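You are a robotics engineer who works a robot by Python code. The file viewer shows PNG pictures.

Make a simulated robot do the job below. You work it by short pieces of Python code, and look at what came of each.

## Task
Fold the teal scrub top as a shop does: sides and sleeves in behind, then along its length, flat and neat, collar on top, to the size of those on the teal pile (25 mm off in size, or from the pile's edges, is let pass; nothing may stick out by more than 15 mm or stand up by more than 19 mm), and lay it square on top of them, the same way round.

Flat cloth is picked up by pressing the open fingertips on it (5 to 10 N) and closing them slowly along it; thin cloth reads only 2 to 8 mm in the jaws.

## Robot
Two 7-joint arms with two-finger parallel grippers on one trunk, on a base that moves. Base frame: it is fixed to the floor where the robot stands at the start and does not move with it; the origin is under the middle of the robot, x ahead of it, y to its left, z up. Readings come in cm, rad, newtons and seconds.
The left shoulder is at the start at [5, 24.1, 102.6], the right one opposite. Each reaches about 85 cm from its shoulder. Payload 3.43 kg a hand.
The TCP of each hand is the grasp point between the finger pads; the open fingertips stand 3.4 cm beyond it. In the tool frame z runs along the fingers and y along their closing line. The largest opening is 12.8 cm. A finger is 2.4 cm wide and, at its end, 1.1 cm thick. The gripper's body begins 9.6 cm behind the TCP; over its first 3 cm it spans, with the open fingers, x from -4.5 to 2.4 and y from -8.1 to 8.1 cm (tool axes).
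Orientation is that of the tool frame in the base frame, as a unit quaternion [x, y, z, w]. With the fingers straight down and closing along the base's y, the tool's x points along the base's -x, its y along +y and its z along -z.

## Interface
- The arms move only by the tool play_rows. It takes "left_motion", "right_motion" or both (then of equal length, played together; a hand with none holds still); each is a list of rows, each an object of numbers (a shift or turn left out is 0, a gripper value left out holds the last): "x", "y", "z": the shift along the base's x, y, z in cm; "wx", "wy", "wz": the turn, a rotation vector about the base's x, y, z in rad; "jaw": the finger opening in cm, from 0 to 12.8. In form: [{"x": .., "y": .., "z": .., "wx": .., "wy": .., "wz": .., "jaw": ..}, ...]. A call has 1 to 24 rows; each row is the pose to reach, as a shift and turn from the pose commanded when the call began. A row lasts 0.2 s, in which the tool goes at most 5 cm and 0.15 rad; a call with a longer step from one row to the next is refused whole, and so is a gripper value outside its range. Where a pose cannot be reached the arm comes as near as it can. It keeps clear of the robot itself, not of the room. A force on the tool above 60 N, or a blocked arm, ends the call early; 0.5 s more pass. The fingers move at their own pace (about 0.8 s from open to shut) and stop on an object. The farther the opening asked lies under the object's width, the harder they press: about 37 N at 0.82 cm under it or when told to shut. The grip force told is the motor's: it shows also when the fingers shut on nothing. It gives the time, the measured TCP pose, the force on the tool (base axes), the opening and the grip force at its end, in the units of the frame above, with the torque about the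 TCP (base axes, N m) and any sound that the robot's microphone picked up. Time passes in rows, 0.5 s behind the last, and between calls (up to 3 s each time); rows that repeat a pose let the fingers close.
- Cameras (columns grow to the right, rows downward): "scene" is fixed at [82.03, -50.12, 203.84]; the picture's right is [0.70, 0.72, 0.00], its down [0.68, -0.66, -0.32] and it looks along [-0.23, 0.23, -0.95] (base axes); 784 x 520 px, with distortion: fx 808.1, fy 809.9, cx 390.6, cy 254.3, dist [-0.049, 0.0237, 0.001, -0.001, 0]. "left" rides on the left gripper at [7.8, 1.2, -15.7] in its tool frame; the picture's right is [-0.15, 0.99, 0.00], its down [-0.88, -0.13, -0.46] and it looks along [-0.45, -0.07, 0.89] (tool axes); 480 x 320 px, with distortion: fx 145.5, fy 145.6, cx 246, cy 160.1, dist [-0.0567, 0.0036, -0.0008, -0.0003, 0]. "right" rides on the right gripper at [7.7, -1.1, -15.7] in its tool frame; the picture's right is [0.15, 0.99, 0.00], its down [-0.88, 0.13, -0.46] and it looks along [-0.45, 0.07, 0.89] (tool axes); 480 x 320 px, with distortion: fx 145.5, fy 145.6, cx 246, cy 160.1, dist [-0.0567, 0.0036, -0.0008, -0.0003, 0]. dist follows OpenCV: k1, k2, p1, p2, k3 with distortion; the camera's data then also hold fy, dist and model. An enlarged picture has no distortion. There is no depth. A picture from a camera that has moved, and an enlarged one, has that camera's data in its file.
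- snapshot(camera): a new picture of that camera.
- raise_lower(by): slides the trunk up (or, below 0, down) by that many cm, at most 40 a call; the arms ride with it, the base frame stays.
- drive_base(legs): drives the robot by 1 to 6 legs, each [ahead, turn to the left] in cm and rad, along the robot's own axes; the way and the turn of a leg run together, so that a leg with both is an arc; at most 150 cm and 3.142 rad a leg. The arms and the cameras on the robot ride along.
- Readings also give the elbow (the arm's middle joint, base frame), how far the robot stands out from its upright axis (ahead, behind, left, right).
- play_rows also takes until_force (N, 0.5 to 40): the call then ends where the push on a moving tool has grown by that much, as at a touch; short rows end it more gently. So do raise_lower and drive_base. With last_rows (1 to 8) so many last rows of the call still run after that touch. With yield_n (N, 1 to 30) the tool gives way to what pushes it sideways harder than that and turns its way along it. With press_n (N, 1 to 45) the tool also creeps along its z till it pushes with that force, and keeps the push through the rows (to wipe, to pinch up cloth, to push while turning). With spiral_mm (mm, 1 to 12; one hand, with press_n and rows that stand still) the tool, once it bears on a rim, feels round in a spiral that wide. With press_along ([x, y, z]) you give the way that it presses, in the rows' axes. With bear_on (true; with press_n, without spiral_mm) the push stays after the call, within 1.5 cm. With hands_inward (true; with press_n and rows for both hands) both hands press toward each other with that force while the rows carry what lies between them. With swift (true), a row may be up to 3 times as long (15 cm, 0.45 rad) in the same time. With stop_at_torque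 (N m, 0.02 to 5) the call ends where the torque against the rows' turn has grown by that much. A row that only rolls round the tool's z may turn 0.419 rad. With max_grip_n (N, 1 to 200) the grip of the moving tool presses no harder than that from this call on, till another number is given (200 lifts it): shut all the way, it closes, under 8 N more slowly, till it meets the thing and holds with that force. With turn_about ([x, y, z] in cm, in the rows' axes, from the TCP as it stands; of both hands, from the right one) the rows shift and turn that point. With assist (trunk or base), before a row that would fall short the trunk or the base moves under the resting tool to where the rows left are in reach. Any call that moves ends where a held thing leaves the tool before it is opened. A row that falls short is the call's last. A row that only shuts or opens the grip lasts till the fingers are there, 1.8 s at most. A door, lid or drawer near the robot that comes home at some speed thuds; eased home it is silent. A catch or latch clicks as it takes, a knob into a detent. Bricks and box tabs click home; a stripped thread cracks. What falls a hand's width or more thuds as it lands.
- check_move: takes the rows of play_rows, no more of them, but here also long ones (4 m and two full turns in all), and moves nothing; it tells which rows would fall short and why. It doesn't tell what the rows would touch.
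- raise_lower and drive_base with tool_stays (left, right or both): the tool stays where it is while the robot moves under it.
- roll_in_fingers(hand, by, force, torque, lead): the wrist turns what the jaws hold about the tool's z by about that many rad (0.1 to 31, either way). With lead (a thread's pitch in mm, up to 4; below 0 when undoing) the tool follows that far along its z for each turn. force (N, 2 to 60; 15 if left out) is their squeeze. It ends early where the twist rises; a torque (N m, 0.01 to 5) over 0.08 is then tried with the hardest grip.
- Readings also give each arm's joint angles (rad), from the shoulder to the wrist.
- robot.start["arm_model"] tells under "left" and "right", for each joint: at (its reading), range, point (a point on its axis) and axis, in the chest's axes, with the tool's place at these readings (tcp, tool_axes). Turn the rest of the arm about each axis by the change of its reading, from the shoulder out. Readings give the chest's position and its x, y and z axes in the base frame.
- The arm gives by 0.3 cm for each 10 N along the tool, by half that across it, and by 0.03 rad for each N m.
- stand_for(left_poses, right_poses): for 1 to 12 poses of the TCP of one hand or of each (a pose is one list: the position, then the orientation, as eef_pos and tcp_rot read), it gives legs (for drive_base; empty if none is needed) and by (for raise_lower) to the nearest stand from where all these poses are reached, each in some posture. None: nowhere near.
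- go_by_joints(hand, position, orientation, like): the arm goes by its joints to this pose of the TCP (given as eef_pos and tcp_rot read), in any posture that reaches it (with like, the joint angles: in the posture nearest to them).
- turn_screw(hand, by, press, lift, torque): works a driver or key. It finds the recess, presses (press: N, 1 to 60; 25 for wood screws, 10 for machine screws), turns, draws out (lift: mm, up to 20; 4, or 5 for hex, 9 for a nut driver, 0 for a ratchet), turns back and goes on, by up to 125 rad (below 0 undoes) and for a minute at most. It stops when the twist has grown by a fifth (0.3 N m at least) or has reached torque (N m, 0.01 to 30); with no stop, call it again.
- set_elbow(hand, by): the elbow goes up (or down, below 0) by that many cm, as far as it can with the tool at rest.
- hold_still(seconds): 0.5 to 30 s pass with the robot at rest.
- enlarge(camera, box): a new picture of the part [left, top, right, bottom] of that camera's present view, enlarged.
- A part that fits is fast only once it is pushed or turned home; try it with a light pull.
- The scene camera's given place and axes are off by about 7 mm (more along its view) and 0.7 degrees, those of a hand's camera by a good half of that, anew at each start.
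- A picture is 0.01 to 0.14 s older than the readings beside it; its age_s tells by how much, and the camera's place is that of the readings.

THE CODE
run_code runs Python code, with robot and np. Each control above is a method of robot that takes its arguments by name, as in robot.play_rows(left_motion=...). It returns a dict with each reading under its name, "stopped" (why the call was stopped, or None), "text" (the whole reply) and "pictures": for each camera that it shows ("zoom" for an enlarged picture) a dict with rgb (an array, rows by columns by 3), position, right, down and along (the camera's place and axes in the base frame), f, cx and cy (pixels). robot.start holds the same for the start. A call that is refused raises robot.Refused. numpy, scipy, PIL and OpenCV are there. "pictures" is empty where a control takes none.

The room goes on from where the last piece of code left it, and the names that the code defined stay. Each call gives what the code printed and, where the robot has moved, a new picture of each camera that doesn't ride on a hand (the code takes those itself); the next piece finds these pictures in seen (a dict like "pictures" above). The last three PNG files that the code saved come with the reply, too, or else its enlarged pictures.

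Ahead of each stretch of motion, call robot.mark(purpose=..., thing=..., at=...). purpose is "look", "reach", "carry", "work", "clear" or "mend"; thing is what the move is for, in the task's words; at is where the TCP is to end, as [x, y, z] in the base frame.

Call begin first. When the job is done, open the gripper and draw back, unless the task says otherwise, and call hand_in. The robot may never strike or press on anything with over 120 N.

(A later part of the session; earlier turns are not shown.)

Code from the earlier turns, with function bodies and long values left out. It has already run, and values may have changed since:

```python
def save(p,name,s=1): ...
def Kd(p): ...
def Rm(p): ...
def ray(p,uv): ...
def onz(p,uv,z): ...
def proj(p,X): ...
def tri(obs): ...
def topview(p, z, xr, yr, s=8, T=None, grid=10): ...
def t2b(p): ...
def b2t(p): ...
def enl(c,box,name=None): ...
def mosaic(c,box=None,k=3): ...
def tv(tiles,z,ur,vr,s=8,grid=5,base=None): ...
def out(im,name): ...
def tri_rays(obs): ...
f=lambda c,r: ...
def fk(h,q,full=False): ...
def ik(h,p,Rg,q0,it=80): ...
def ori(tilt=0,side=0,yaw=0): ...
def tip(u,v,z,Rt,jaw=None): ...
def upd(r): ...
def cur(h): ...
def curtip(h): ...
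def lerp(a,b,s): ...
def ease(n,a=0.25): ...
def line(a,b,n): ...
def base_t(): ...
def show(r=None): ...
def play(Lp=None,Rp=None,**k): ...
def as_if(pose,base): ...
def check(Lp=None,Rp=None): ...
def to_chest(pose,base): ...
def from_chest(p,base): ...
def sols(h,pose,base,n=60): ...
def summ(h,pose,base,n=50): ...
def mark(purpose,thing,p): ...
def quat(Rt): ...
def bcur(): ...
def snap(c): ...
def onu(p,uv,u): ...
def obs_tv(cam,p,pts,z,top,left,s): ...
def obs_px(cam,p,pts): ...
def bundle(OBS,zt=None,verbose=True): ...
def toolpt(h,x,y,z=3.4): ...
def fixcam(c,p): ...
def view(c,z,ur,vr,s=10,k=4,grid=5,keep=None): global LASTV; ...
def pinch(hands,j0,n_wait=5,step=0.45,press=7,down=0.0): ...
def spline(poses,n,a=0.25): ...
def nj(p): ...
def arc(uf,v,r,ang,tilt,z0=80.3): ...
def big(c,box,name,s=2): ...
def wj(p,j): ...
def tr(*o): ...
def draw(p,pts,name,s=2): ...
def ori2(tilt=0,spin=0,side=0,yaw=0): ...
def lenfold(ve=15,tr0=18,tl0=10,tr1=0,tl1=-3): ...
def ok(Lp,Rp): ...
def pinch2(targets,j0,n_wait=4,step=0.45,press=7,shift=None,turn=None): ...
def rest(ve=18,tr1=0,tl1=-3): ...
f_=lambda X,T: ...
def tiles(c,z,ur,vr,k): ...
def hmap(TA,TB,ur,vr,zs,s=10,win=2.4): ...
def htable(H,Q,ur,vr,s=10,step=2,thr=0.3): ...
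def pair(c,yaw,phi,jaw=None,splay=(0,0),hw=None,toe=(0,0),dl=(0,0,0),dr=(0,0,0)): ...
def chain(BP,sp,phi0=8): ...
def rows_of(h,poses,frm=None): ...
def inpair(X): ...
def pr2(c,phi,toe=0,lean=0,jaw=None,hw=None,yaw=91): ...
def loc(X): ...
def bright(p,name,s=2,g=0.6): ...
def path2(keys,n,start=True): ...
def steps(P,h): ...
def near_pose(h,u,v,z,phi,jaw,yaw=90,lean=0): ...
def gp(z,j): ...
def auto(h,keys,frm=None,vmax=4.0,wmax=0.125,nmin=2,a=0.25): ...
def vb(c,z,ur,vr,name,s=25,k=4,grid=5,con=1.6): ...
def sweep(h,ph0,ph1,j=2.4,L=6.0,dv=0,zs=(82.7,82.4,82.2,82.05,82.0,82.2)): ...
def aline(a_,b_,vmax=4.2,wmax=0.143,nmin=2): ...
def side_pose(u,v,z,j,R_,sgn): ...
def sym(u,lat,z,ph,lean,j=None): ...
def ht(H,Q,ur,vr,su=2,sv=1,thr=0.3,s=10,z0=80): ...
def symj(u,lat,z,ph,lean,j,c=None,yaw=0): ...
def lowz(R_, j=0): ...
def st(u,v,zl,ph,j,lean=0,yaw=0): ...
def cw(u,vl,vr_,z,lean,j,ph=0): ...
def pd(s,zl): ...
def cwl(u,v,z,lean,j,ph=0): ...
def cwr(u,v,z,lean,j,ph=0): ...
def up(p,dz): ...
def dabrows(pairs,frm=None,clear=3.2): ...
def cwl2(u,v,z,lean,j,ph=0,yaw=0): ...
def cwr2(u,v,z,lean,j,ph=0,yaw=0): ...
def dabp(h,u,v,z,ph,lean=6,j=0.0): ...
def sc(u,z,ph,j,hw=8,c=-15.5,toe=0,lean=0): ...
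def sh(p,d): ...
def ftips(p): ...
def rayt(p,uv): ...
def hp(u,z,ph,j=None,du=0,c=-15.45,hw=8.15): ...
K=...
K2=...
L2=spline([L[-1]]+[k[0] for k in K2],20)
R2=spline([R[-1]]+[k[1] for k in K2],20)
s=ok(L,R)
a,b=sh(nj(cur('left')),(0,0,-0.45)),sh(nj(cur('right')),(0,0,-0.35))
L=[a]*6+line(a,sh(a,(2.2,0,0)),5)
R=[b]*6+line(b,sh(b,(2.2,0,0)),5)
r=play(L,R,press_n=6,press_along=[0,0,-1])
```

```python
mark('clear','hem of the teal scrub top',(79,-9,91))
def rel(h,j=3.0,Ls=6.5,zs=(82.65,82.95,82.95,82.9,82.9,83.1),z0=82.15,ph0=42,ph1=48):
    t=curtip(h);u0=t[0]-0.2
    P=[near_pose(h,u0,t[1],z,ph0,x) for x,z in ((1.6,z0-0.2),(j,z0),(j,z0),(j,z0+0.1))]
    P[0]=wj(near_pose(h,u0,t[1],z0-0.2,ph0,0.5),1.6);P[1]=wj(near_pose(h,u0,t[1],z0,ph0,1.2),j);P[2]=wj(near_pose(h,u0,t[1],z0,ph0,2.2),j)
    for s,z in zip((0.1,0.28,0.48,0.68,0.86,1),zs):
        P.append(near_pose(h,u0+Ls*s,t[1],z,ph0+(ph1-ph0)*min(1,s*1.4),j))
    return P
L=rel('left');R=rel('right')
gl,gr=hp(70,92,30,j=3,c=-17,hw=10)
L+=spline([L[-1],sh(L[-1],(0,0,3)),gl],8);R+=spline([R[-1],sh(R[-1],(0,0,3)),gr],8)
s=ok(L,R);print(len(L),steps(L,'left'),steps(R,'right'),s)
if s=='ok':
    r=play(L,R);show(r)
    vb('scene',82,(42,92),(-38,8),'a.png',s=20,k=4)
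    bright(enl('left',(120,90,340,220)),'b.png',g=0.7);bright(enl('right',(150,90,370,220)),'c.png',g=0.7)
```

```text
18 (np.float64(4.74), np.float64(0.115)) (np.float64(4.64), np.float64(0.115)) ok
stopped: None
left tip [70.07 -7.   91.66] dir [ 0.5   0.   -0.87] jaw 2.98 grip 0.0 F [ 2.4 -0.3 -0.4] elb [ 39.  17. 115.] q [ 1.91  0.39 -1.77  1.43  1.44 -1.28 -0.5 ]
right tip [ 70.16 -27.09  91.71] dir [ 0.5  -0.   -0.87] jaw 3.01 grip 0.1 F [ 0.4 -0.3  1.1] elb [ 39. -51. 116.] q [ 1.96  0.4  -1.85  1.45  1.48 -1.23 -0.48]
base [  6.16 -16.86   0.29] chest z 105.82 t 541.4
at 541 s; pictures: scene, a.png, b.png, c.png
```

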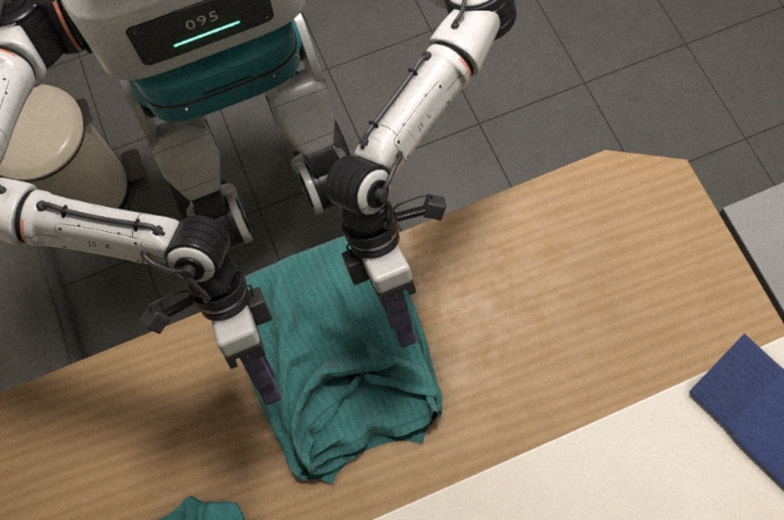

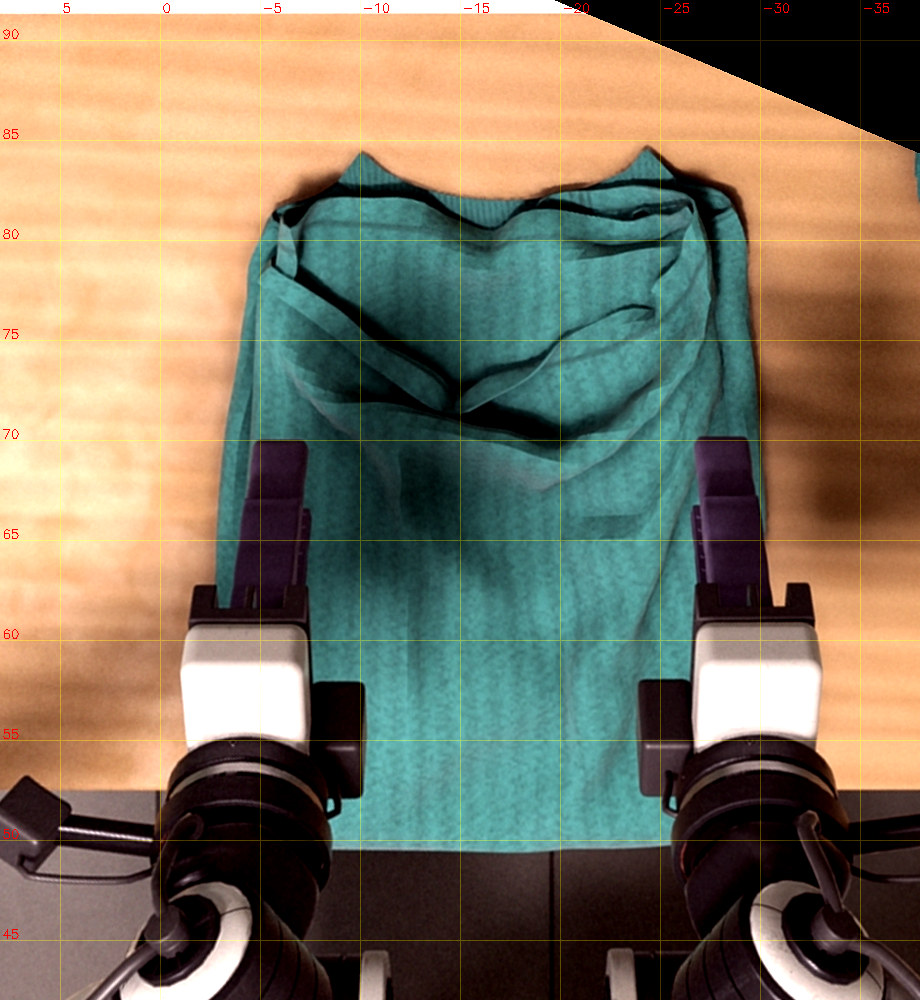

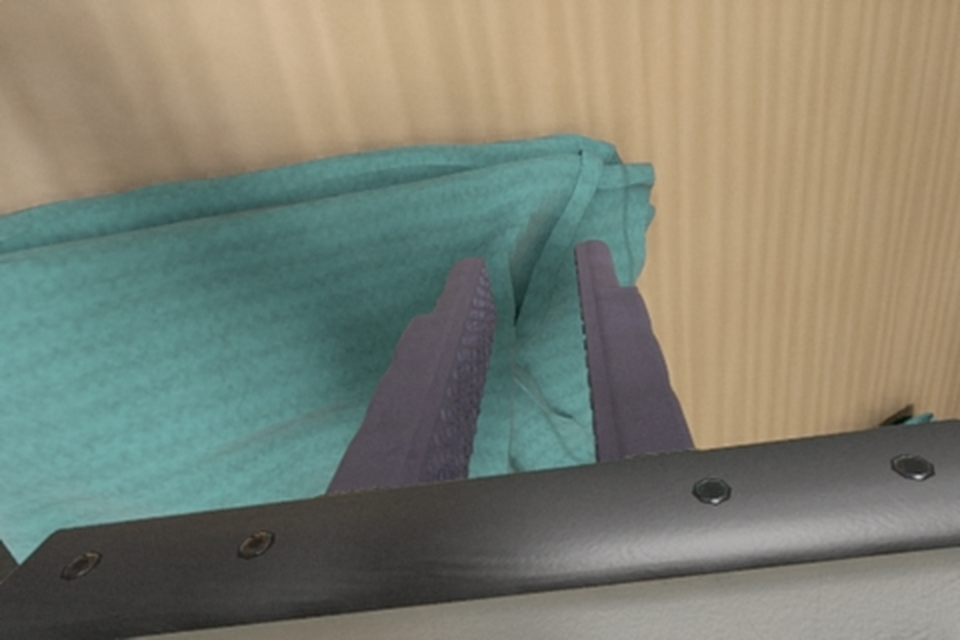

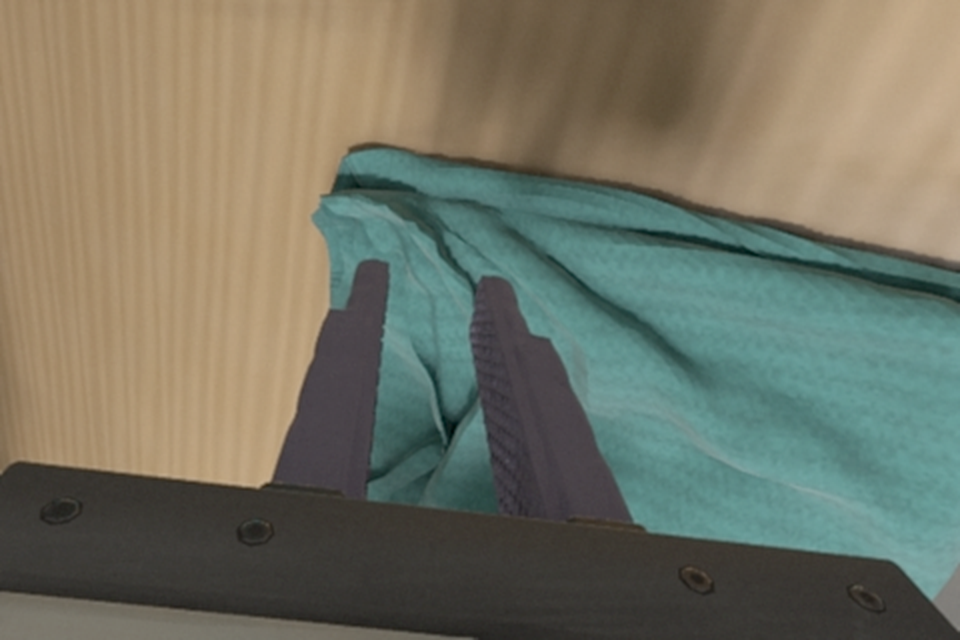

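```python
vb('scene',82.5,(62,86),(-31,-2),'a.png',s=34,k=6,grid=2,con=1.9)
bright(enl('left',(215,125,295,205)),'b.png',g=0.7);bright(enl('right',(215,120,305,205)),'c.png',g=0.65)
ur=(50,85);vr=(-20,-2)
TS=tiles('scene',82,ur,vr,4);TL=tiles('left',82,ur,vr,3)
H,Q=hmap(TS,TL,ur,vr,np.arange(80,86,0.1));ht(H,Q,ur,vr,su=1.5)
vr=(-31,-13)
TS=tiles('scene',82,ur,vr,4);TR=tiles('right',82,ur,vr,3)
H,Q=hmap(TS,TR,ur,vr,np.arange(80,86,0.1));ht(H,Q,ur,vr,su=1.5)
```

```text
-2.5  -3.5  -4.5  -5.5  -6.5  -7.5  -8.5  -9.5 -10.5 -11.5 -12.5 -13.5 -14.5 -15.5 -16.5 -17.5 -18.5 -19.5
   84   0.0   0.0   0.0   0.0   1.8   1.8   5.5   5.4   5.4   5.3   5.3   5.4     .     .   1.4   1.8   1.8   1.8
   82   0.0   0.0   0.1     .     .     .   5.5   5.4   5.4   5.3   5.3   5.4     .     .     .   5.5   5.5   5.4
   81   0.0   0.0   0.6   0.5     .     .     .   5.4   5.4   5.3   5.4     .     .     .     .     .   5.5   5.4
   80   0.0   0.1   3.3   3.3   3.3   3.3     .     .     .     .     .     .     .     .   3.0     .     .   5.4
   78   0.0   3.3   3.3   3.2   3.2   3.0   0.7   0.6   0.4     .     .     .     .     .     .     .     .     .
   76   3.4   3.1   3.1   3.1   3.1   0.7   0.6   0.4   0.3   0.3   0.2     .     .     .     .     .     .     .
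   75   2.4   2.5   2.5   2.7   3.0     .   0.4   0.4   0.4   0.3   0.3   0.3   0.3   0.9   1.1   1.5   1.5   1.2
   74   0.0   2.4   2.4   2.5     .   3.9   4.2   4.0   3.9   0.3   0.3   0.4     .   1.2   1.3   1.6   1.6   1.5
   72   1.4   2.0   2.2   2.3     .   3.9   3.9   3.9   3.8   3.7   3.7     .     .   5.9     .     .     .   3.0
   70   1.6   2.2   2.3   2.4     .     .     .   3.9   3.8   3.7     .     .     .     .     .     .     .     .
   69   1.1   2.4   2.8     .     .     .     .     .   1.6     .     .     .     .     .     .     .     .     .
   68   1.0     .     .     .     .     .     .   2.9     .     .     .     .     .     .     .     .     .     .
   66   0.3   0.3     .     .     .   2.9   2.9   2.9   3.2   3.3     .     .     .     .     .     .     .     .
   64   0.4   0.9   0.9     .   3.0   3.0   3.0   3.1   3.4   3.6   3.6     .     .     .     .     .     .     .
   63   1.3   1.5   1.2     .   0.0   3.1   3.0   3.0   3.5   3.8   1.6     .     .     .   1.4     .     .     .
   62     .     .     .     .     .     .   2.7   2.9   3.2   3.8   3.9     .     .     .     .     .     .     .
   60     .     .     .     .     .     .     .     .     .     .   3.9     .     .     .     .     .     .     .
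   58     .     .     .     .     .   4.5     .     .     .     .   1.6   1.5     .     .     .     .     .     .
   57     .     .     .     .     .   4.3     .     .   2.0     .   1.5   1.4   1.3     .     .     .     .     .
   56     .     .     .     .     .     .     .     .   2.1     .     .   1.3     .     .     .     .     .     .
   54     .     .     .     .     .     .     .     .   2.3     .     .     .     .     .     .     .     .     .
   52     .     .     .     .     .     .     .     .   5.0   5.2   5.5   5.5     .     .     .     .     .     .
   51     .     .     .     .     .     .     .   4.7   4.5   4.2   4.3   4.3   4.0     .     .     .     .     .
      -13.5 -14.5 -15.5 -16.5 -17.5 -18.5 -19.5 -20.5 -21.5 -22.5 -23.5 -24.5 -25.5 -26.5 -27.5 -28.5 -29.5 -30.5
   84   2.2   2.2   2.2   1.9   1.8     .     .   5.3   5.3   5.2   5.2   5.3   5.4   0.1   0.1   0.1   0.1     .
   82   2.4     .     .   1.9     .   1.2     .   1.3   5.3   5.2   5.2   5.3   5.4   0.2   0.1   0.1   0.1   0.1
   81     .     .   3.9   4.0     .   1.2   1.2   1.3   1.4   1.7     .     .     .   2.1   1.2   1.1   0.3   0.2
   80     .   3.8   4.0   4.0     .     .     .     .   1.7   1.8     .     .   2.8   1.9   1.7   1.3   0.4   0.2
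   78     .     .     .     .     .     .     .     .     .     .   5.7   5.7     .   1.5   1.4   1.3   0.4   0.2
   76     .     .     .     .     .     .     .     .     .     .   5.7     .   4.0   3.9   1.3   1.1   0.4   0.3
   75   1.6   1.4   1.4   1.5     .   2.3   2.4   2.4   2.1   2.1     .     .   4.1     .   1.4   1.2   0.5   0.5
   74   3.3   3.2   1.4   1.5   1.6   1.9   2.2   2.2   2.0   2.0   2.0   2.0   2.2   2.2   1.6   1.5   0.8   0.7
   72   3.8   3.3   3.2   3.2   1.6   1.7   2.2   3.0   3.1     .   2.0   2.0   2.0   2.0   1.9   1.4   0.8   0.7
   70   3.9   3.3   3.3   3.3   3.2   3.1   3.0   3.1   3.1     .   0.0   2.0   2.0     .     .     .   0.6   0.6
   69   3.9   4.0   3.9   4.0   4.2     .     .   3.0     .     .     .   0.0   0.0     .     .     .   0.6   0.5
   68     .     .     .     .     .     .     .     .     .     .   5.8   0.0   0.0     .     .     .   0.6   0.6
   66     .     .     .     .     .     .     .     .     .     .   5.6   2.5   2.5     .     .   5.4   5.6   5.6
   64     .     .     .     .     .     .     .     .     .     .   2.6   2.5   2.5     .     .   5.5   5.5   5.5
   63     .     .     .     .     .   1.7     .     .     .   3.4   2.9   2.7     .     .     .     .   5.5   0.7
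   62     .     .     .     .   0.1   1.9   2.0   3.9   3.9   3.6   3.0   2.9     .     .     .     .     .   1.2
   60   0.3     .     .     .   0.2   2.1   2.1   3.8   3.7   3.6   3.3     .     .     .     .     .     .     .
   58     .     .     .     .     .   0.8     .   3.8   3.8     .     .     .     .     .     .     .     .     .
   57   2.0     .     .     .     .   1.0   1.0   3.8   3.8     .   4.9     .     .     .     .     .     .     .
   56     .     .     .     .     .     .     .     .     .     .     .     .     .     .     .     .     .     .
   54     .     .     .     .     .     .     .     .   2.9     .     .     .     .     .     .     .     .     .
   52   3.2   3.2     .     .     .     .     .     .   2.7   2.5     .   5.7     .     .     .     .     .     .
   51   3.2   3.2   3.3     .     .     .     .   0.3   2.6   3.9   3.8   3.8   3.8     .     .     .     .   3.8
at 541 s; pictures: a.png, b.png, c.png
```

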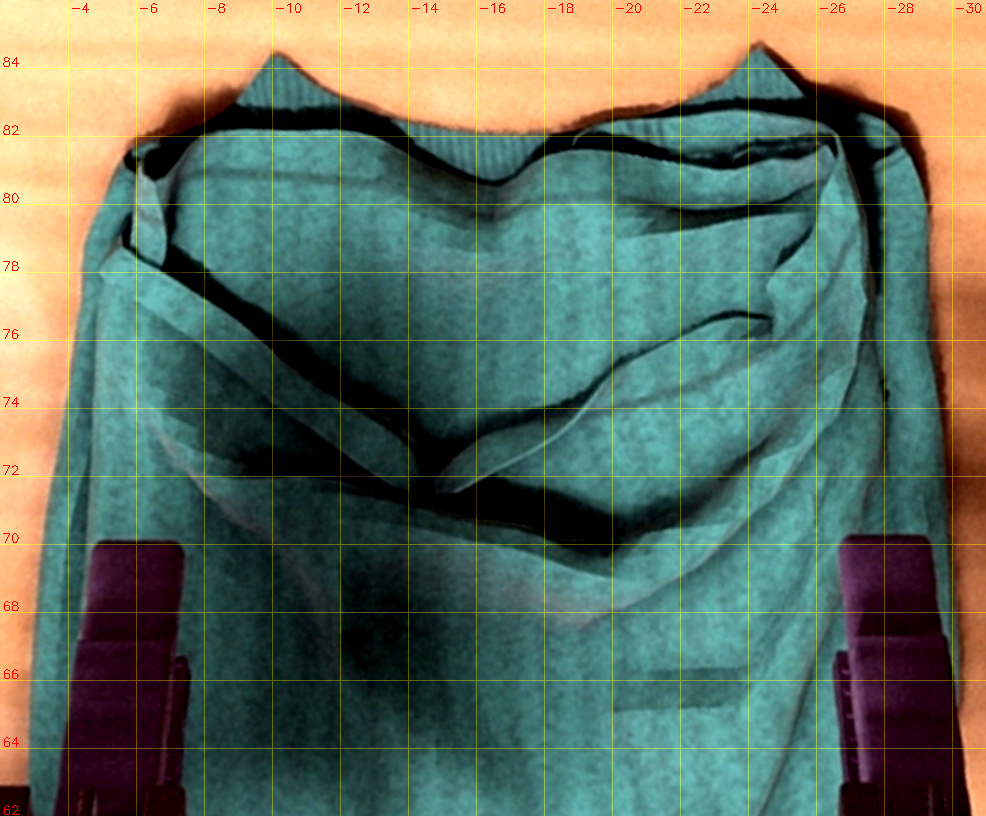

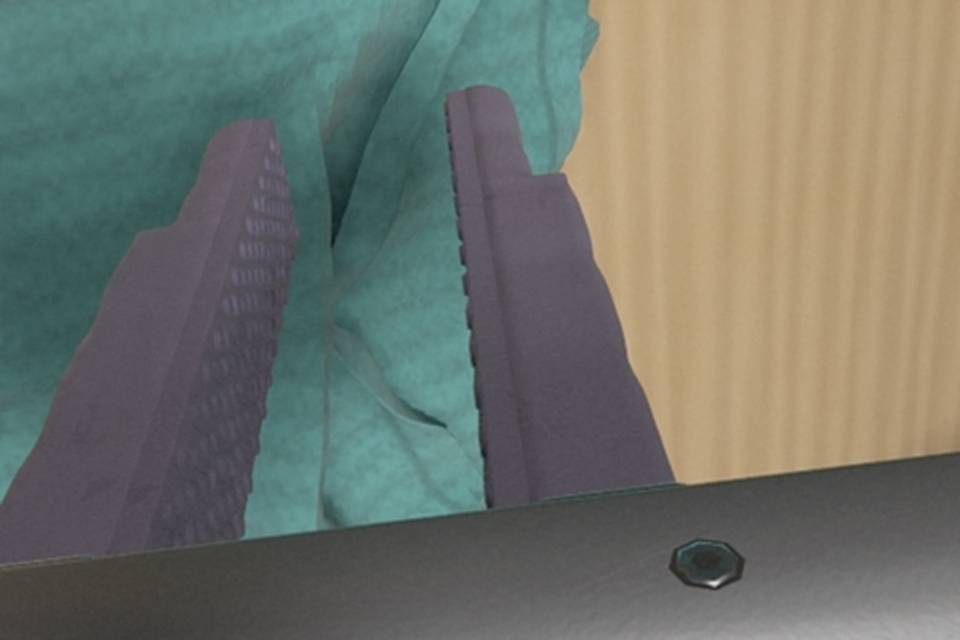

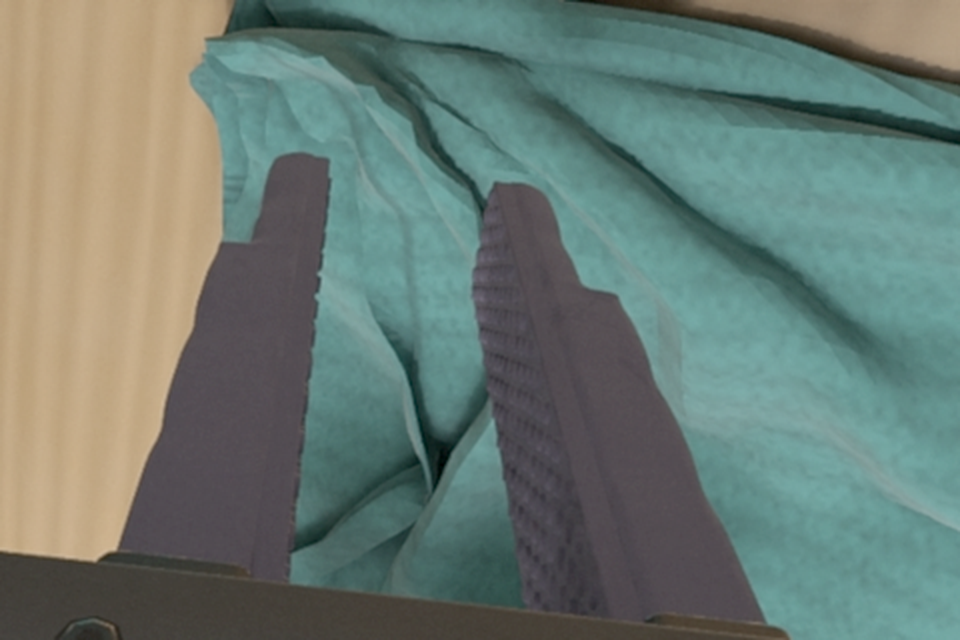

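```python
mark('mend','front hem of the teal scrub top',(75.6,-9.2,85.5))
def gl_(u,v,z,j,ph=8): return cwl2(u,v,z,13,j,ph)
def gr_(u,v,z,j,ph=8): return cwr2(u,v,z,13,j,ph)
A=(75.6,-9.8,82.35);B=(73.5,-18.3,82.2)
L=spline([cur('left'),gl_(A[0],A[1],86,3.3),gl_(*A,3.3)],10);R=spline([cur('right'),gr_(B[0],B[1],86,3.4),gr_(*B,3.4)],10)
s=ok(L,R);print(len(L),steps(L,'left'),steps(R,'right'),s)
if s=='ok':
    r=play(L,R);show(r)
    vb('scene',82.5,(62,86),(-31,-2),'a.png',s=34,k=6,grid=2,con=1.9)
    bright(enl('left',(190,110,290,177)),'b.png',g=0.7);bright(enl('right',(200,110,300,177)),'c.png',g=0.65)
```

```text
10 (np.float64(2.73), np.float64(0.147)) (np.float64(3.36), np.float64(0.148)) l:row 5, 6, 7, 8, 9, 10 (row 5: the arm is stretched; short by 1.3
at 541 s; pictures: scene
```

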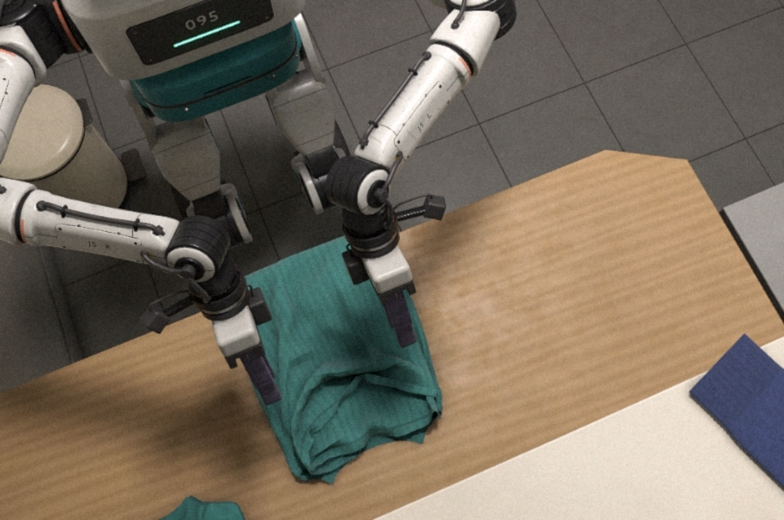

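```python
r=upd(robot.drive_base(legs=[[9,0]]))
def gl_(u,v,z,j,ph=0): return cwl2(u,v,z,13,j,ph)
def gr_(u,v,z,j,ph=0): return cwr2(u,v,z,13,j,ph)
L=spline([cur('left'),gl_(A[0],A[1],86,3.3),gl_(*A,3.3)],13);R=spline([cur('right'),gr_(B[0],B[1],86,3.4),gr_(*B,3.4)],13)
L=line(cur('left'),gl_(A[0],A[1],86.5,3.3),6)+line(gl_(A[0],A[1],86.5,3.3),gl_(*A,3.3),4)
R=line(cur('right'),gr_(B[0],B[1],86.5,3.4),6)+line(gr_(B[0],B[1],86.5,3.4),gr_(*B,3.4),4)
s=ok(L,R);print(len(L),steps(L,'left'),steps(R,'right'),s)
if s=='ok':
    r=play(L,R);show(r)
    vb('scene',82.5,(62,86),(-31,-2),'a.png',s=34,k=6,grid=2,con=1.9)
    bright(enl('left',(190,110,290,177)),'b.png',g=0.7);bright(enl('right',(200,110,300,177)),'c.png',g=0.65)
```

```text
10 (np.float64(1.37), np.float64(0.124)) (np.float64(2.24), np.float64(0.126)) ok
stopped: None
left tip [75.53 -9.77 82.4 ] dir [-0.   -0.22 -0.97] jaw 3.29 grip 0.0 F [ 0.2 -0.7 -1.2] elb [ 51.  13. 108.] q [ 1.66  0.25 -1.64  0.91  1.85 -1.44 -0.92]
right tip [ 73.41 -18.26  82.31] dir [ 0.    0.22 -0.97] jaw 3.31 grip 0.0 F [0.1 0.  0.6] elb [ 51. -45. 109.] q [ 1.69  0.18 -1.71  1.    1.89 -1.38 -0.78]
base [ 15.31 -17.06   0.12] chest z 105.8 t 545.8
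at 546 s; pictures: scene, a.png, b.png, c.png
```

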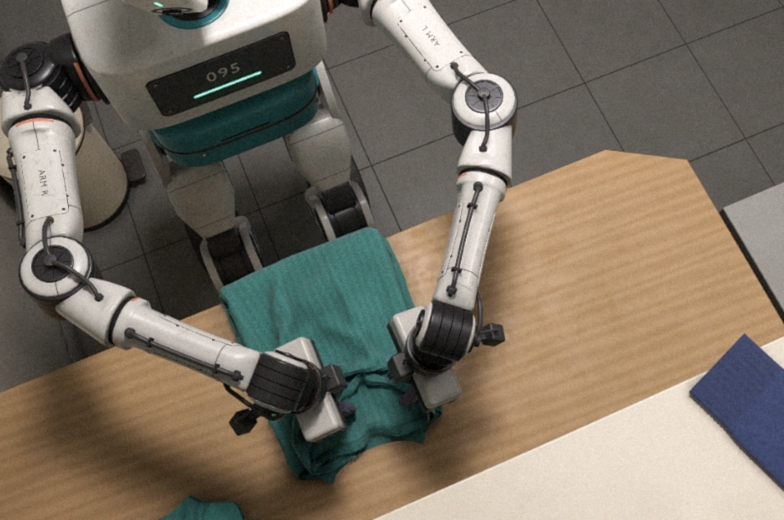

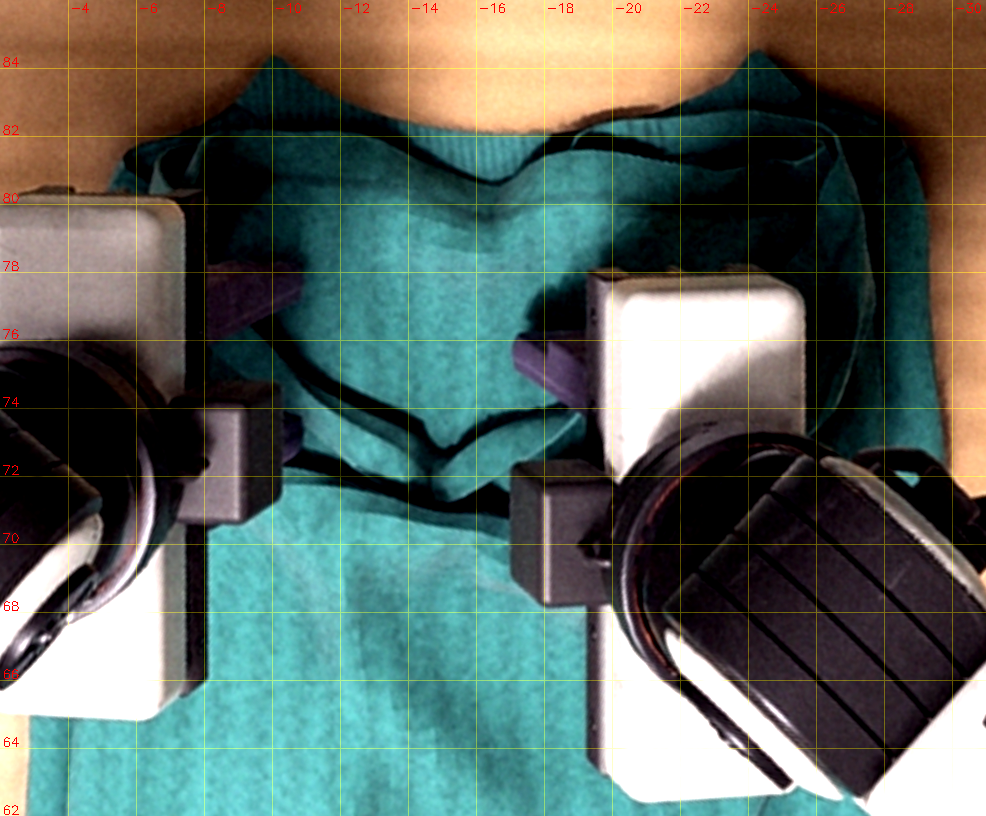

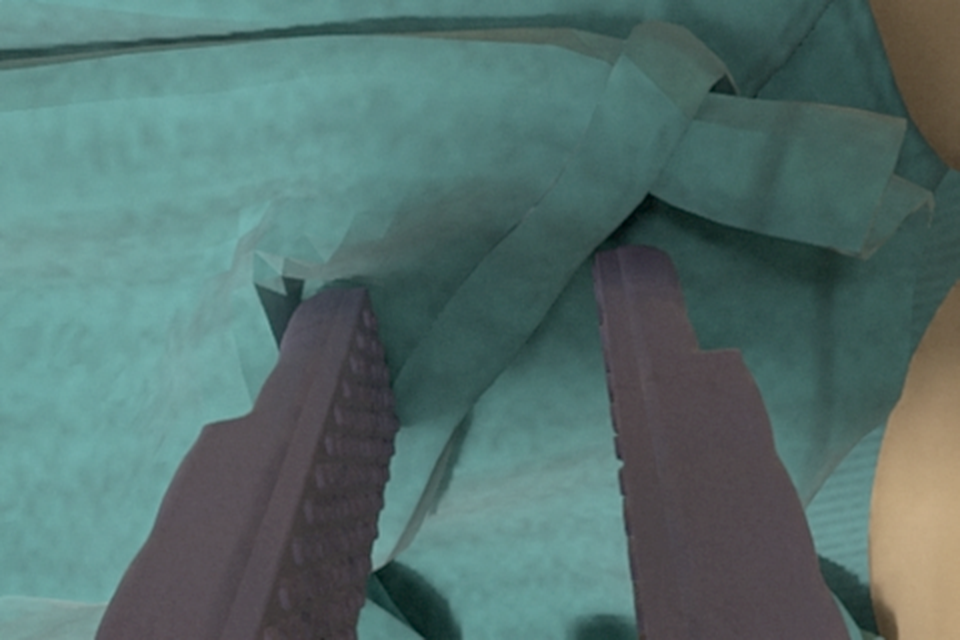

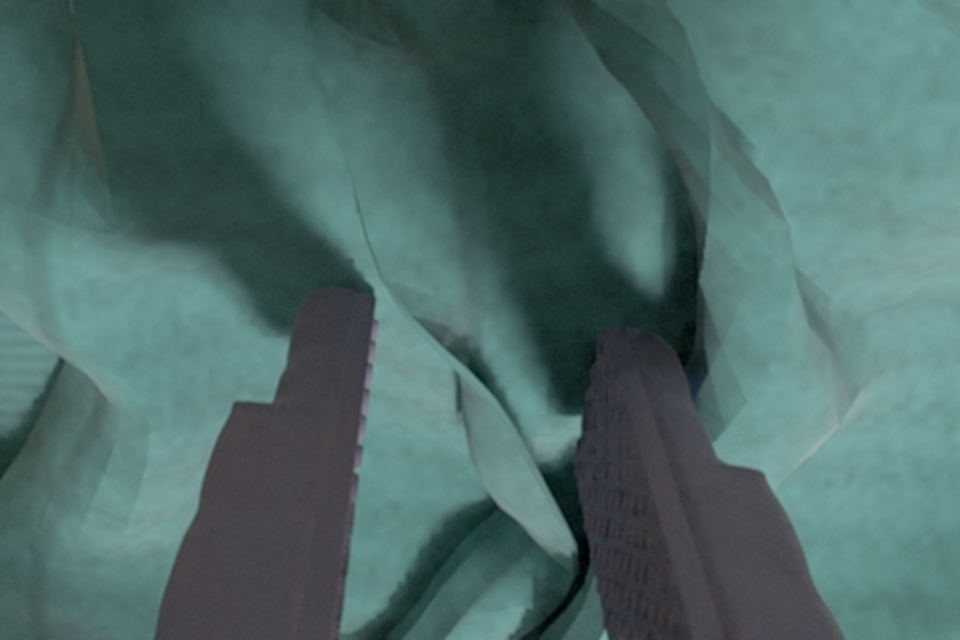

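```python
L=[];R=[];pj=3.3
for j in [3.3,3.3,2.85,2.4,1.95,1.5,1.05,0,0,0,0]:
    d=(3.3-max(pj,0.3))/2;pj=j
    L.append(gl_(A[0]+d,A[1],81.95,j));R.append(gr_(B[0]+d,B[1],81.85,j))
for dz,du in ((0.6,0.1),(1.3,0.4),(1.8,1.0)):
    L.append(gl_(A[0]+1.5+du,A[1],81.95+dz,0));R.append(gr_(B[0]+1.5+du,B[1],81.85+dz,0))
s=ok(L,R);print(s)
if s=='ok':
    r=play(L,R);show(r)
    vb('scene',82.5,(62,86),(-31,-2),'a.png',s=34,k=6,grid=2,con=1.9)
    bright(enl('left',(170,100,310,193)),'b.png',g=0.7);bright(enl('right',(180,100,320,193)),'c.png',g=0.65)
```

```text
ok
stopped: None
left tip [78.02 -9.8  83.75] dir [ 0.   -0.23 -0.97] jaw 0.24 grip 8.7 F [ 1.   0.2 -1.2] elb [ 51.  10. 108.] q [ 1.66  0.14 -1.61  0.67  1.85 -1.5  -1.05]
right tip [ 75.96 -18.39  83.6 ] dir [-0.    0.23 -0.97] jaw 0.21 grip 6.9 F [-1.1  0.   0. ] elb [ 51. -42. 109.] q [ 1.68  0.09 -1.68  0.77  1.9  -1.45 -0.91]
base [ 15.31 -17.06   0.12] chest z 105.8 t 549.3
at 550 s; pictures: scene, a.png, b.png, c.png
```

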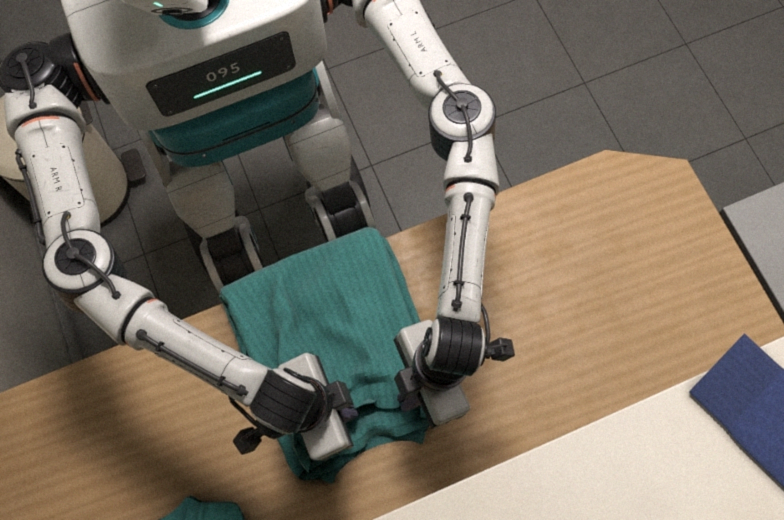

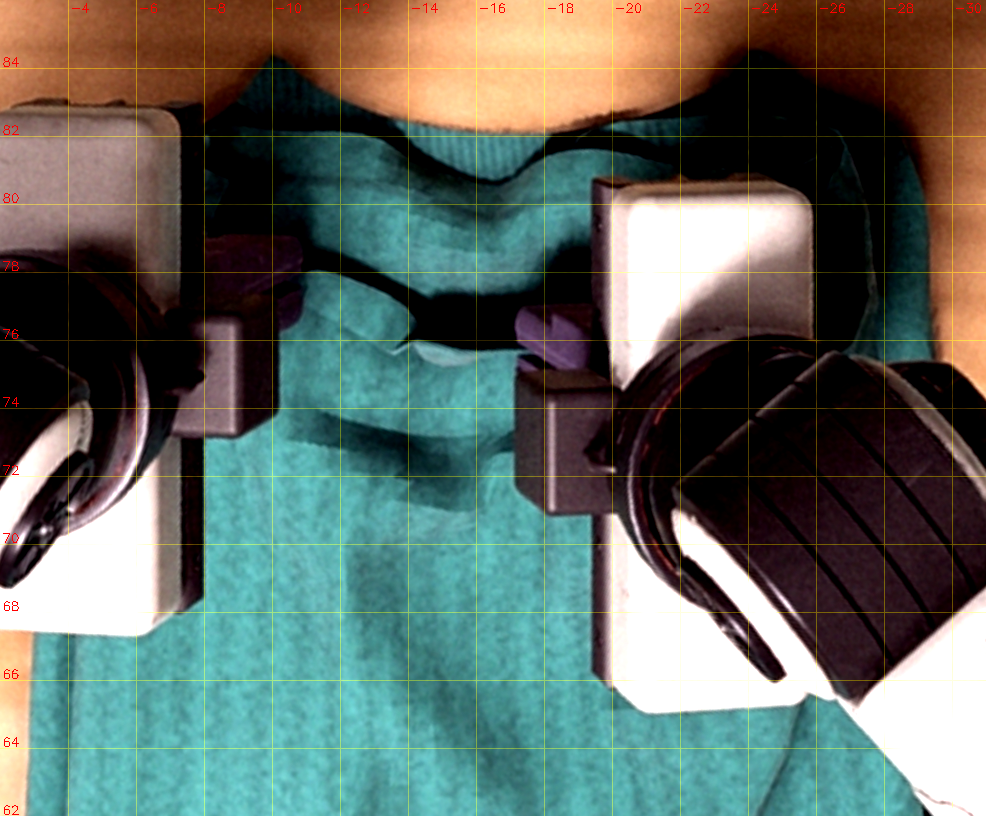

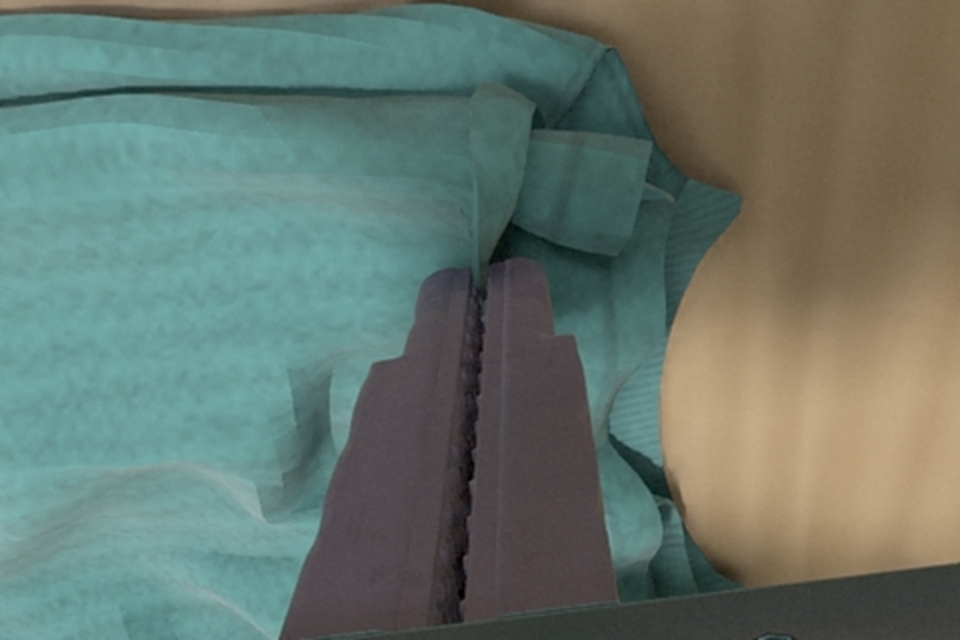

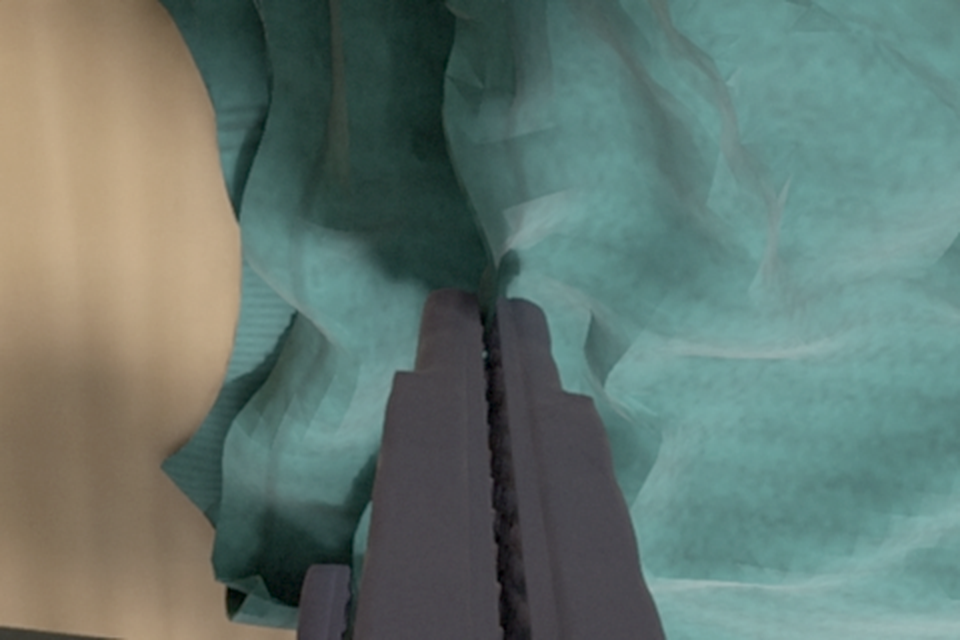

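```python
L=line(wj(cur('left'),None),cwl2(79.0,-9.8,83.1,9,None,25),7);R=line(wj(cur('right'),None),cwr2(79.0,-19.6,83.1,9,None,25),7)
s=ok(L,R);print(s,steps(L,'left'))
if s=='ok':
    r=play(L,R);show(r)
    vb('scene',82.5,(46,86),(-33,1),'a.png',s=26,k=5,grid=5,con=1.9)
    bright(enl('left',(130,90,320,217)),'b.png',g=0.7);bright(enl('right',(170,90,360,217)),'c.png',g=0.65)
```

```text
ok (np.float64(0.22), np.float64(0.083))
stopped: None
left tip [79.04 -9.81 83.14] dir [ 0.42 -0.16 -0.89] jaw 0.24 grip 8.8 F [-0.7 -0.7 -0.5] elb [ 49.  18. 110.] q [ 1.73  0.4  -1.78  1.4   1.45 -1.09 -0.55]
right tip [ 78.97 -19.51  83.09] dir [ 0.42  0.16 -0.89] jaw 0.23 grip 6.7 F [-1.5 -0.3  1.8] elb [ 50. -48. 112.] q [ 1.78  0.29 -1.85  1.34  1.5  -1.05 -0.49]
base [ 15.31 -17.06   0.12] chest z 105.87 t 551.3
at 551 s; pictures: scene, a.png, b.png, c.png
```

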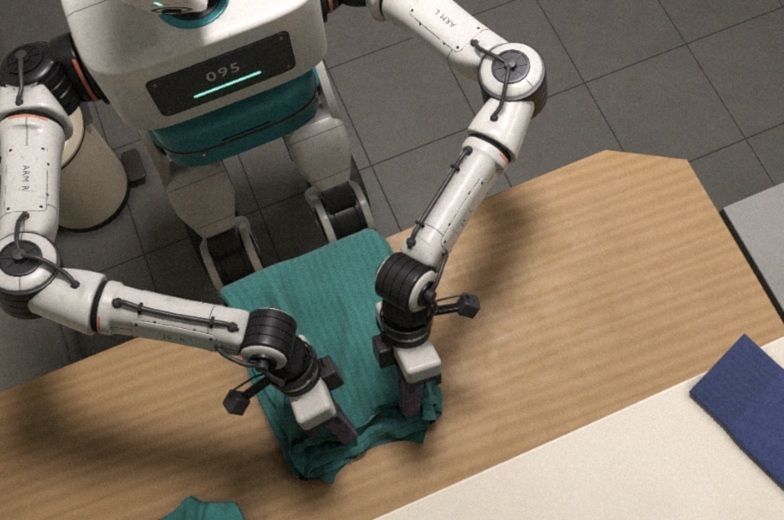

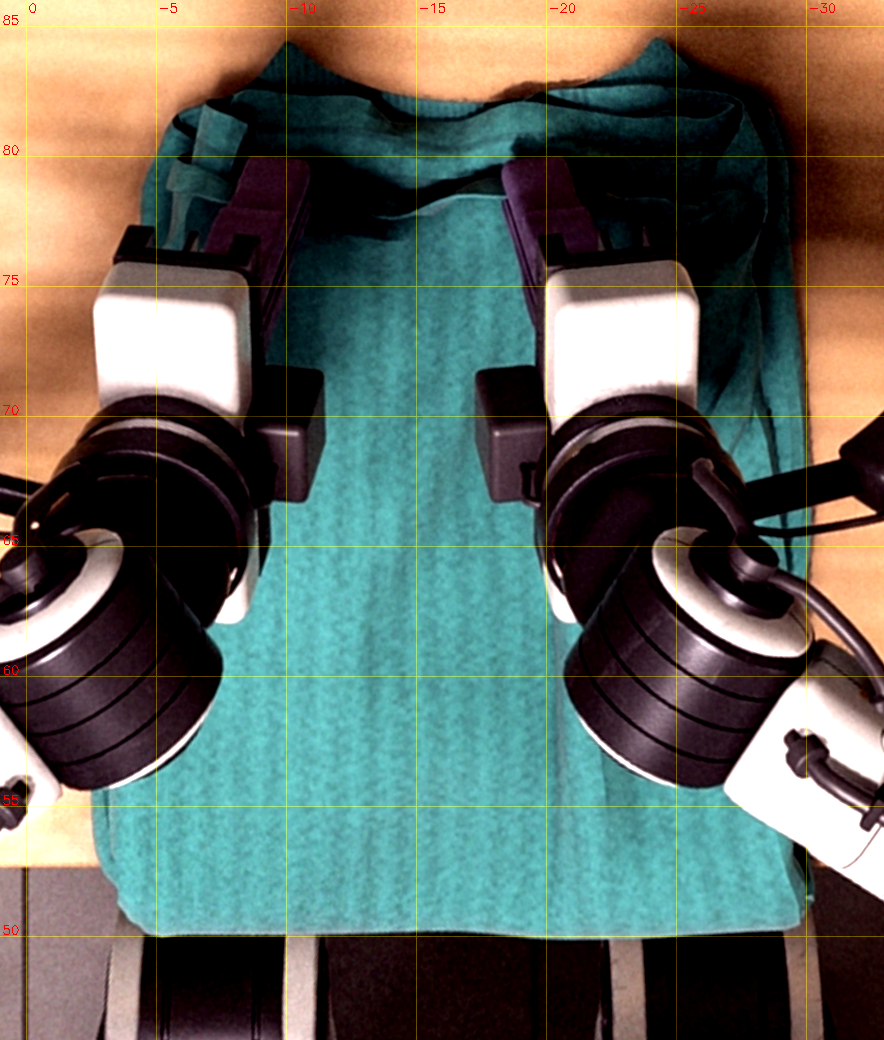

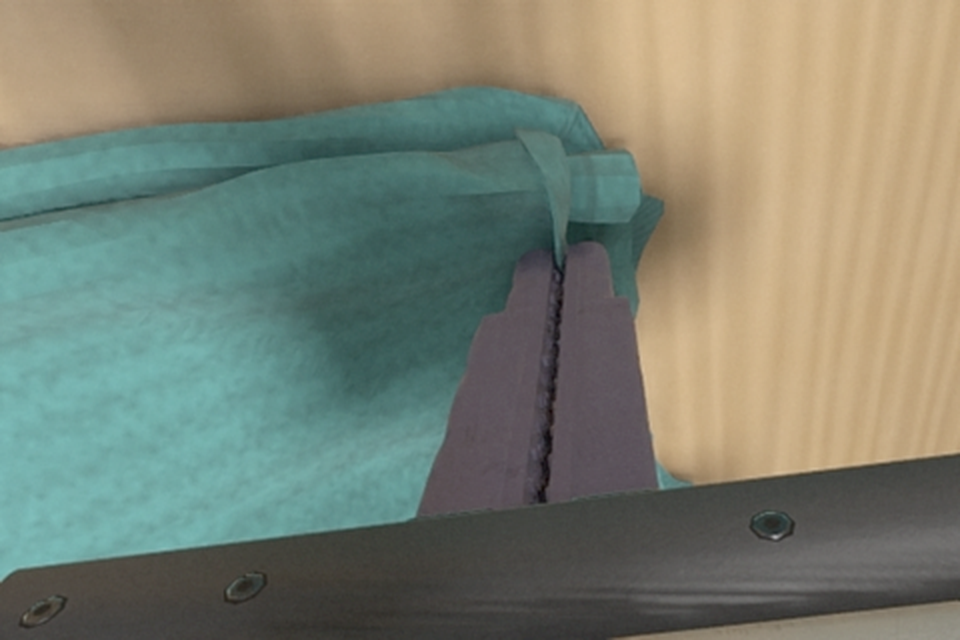

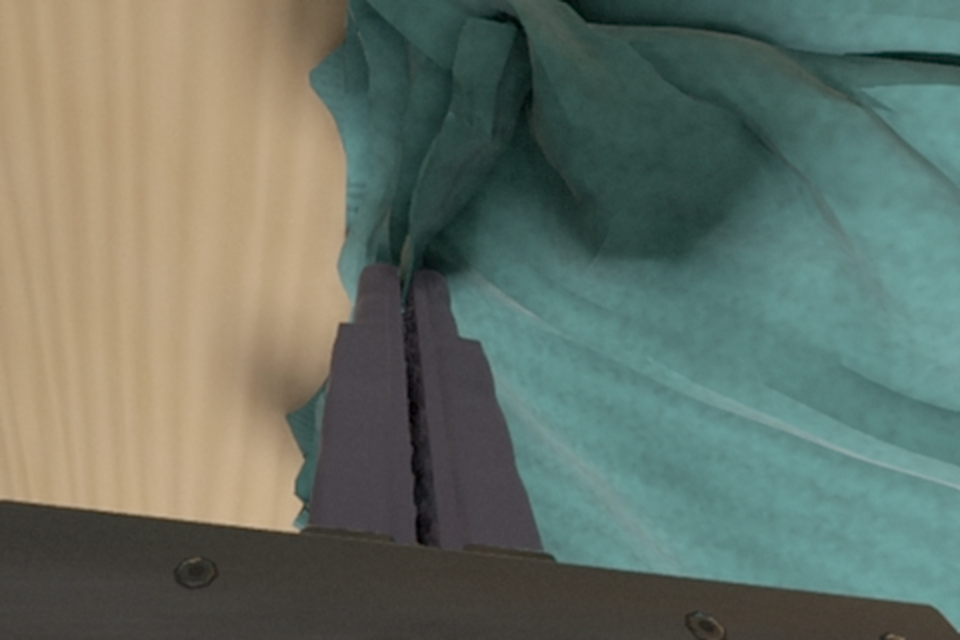

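```python
def rel2(h,lean,j=2.4,Ls=3.6,zs=(82.5,82.55,82.55,82.55,82.7),z0=82.5,ph0=27,ph1=36):
    t=curtip(h);u0=t[0]-0.5;v=t[1]
    np_=lambda u,z,ph,jj: near_pose(h,u,v,z,ph,jj,90,lean)
    P=[wj(np_(u0+0.2,z0+0.25,ph0,0.3),None),wj(np_(u0,z0,ph0,0.3),1.4),wj(np_(u0,z0,ph0,0.9),j),wj(np_(u0,z0,ph0,1.9),j),np_(u0,z0,ph0,j)]
    for s,z in zip((0.12,0.35,0.6,0.83,1),zs): P.append(np_(u0+Ls*s,z,ph0+(ph1-ph0)*s,j))
    return P
mark('clear','front hem of the teal scrub top',(70,-5,95))
L=rel2('left',-7);R=rel2('right',7)
gl,gr=cwl2(75,-4,92,10,5,0),cwr2(75,-29,92,10,5,0)
L+=spline([L[-1],sh(L[-1],(0,0,3)),gl],11);R+=spline([R[-1],sh(R[-1],(0,0,3)),gr],11)
s=ok(L,R);print(len(L),steps(L,'left'),steps(R,'right'),s)
if s=='ok':
    r=play(L,R);show(r)
    vb('scene',82.5,(46,86),(-33,1),'a.png',s=26,k=5,grid=5,con=1.9)
    bright(enl('left',(100,90,340,217)),'b.png',g=0.7);bright(enl('right',(150,90,390,217)),'c.png',g=0.65)
```

```text
21 (np.float64(2.94), np.float64(0.186)) (np.float64(3.68), np.float64(0.186)) ok
Traceback (most recent call last):
  File "code210", line 13, in <module>
    r=play(L,R);show(r)
  File "code8", line 46, in play
    return upd(robot.play_rows(**a,**k))
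               ~~~~~~~~~~~~~~~^^^^^^^^^
Refused: row 18 steps farther than a row can; nothing moved
at 551 s; pictures: scene
```

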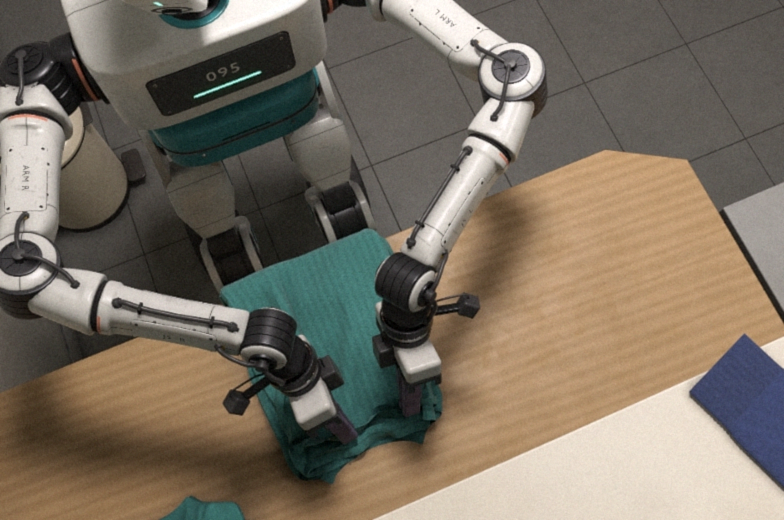

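```python
L=rel2('left',-7);R=rel2('right',7)
gl,gr=cwl2(73,-4,92,10,5,5),cwr2(73,-29,92,10,5,5)
ml=up(lerp(L[-1],gl,0.25),1.8);mr=up(lerp(R[-1],gr,0.25),1.8)
L+=spline([L[-1],ml,gl],11);R+=spline([R[-1],mr,gr],11)
s=ok(L,R);print(len(L),steps(L,'left'),steps(R,'right'),s)
if s=='ok':
    r=play(L,R);show(r)
    vb('scene',82.5,(46,86),(-33,1),'a.png',s=26,k=5,grid=5,con=1.9)
    bright(enl('left',(100,90,340,217)),'b.png',g=0.7);bright(enl('right',(150,90,390,217)),'c.png',g=0.65)
```

```text
21 (np.float64(2.27), np.float64(0.105)) (np.float64(2.7), np.float64(0.105)) ok
stopped: None
left tip [72.99 -4.02 91.96] dir [ 0.08 -0.17 -0.98] jaw 4.94 grip 0.1 F [ 0.1 -1.1 -0.2] elb [ 48.  19. 114.] q [ 1.86  0.46 -1.65  1.2   1.87 -1.53 -0.83]
right tip [ 73.05 -29.02  92.02] dir [ 0.08  0.17 -0.98] jaw 4.92 grip 0.1 F [-0.4  1.   0.2] elb [ 48. -53. 115.] q [ 1.9   0.45 -1.72  1.21  1.92 -1.5  -0.82]
base [ 15.31 -17.06   0.12] chest z 105.84 t 556.2
at 556 s; pictures: scene, a.png, b.png, c.png
```

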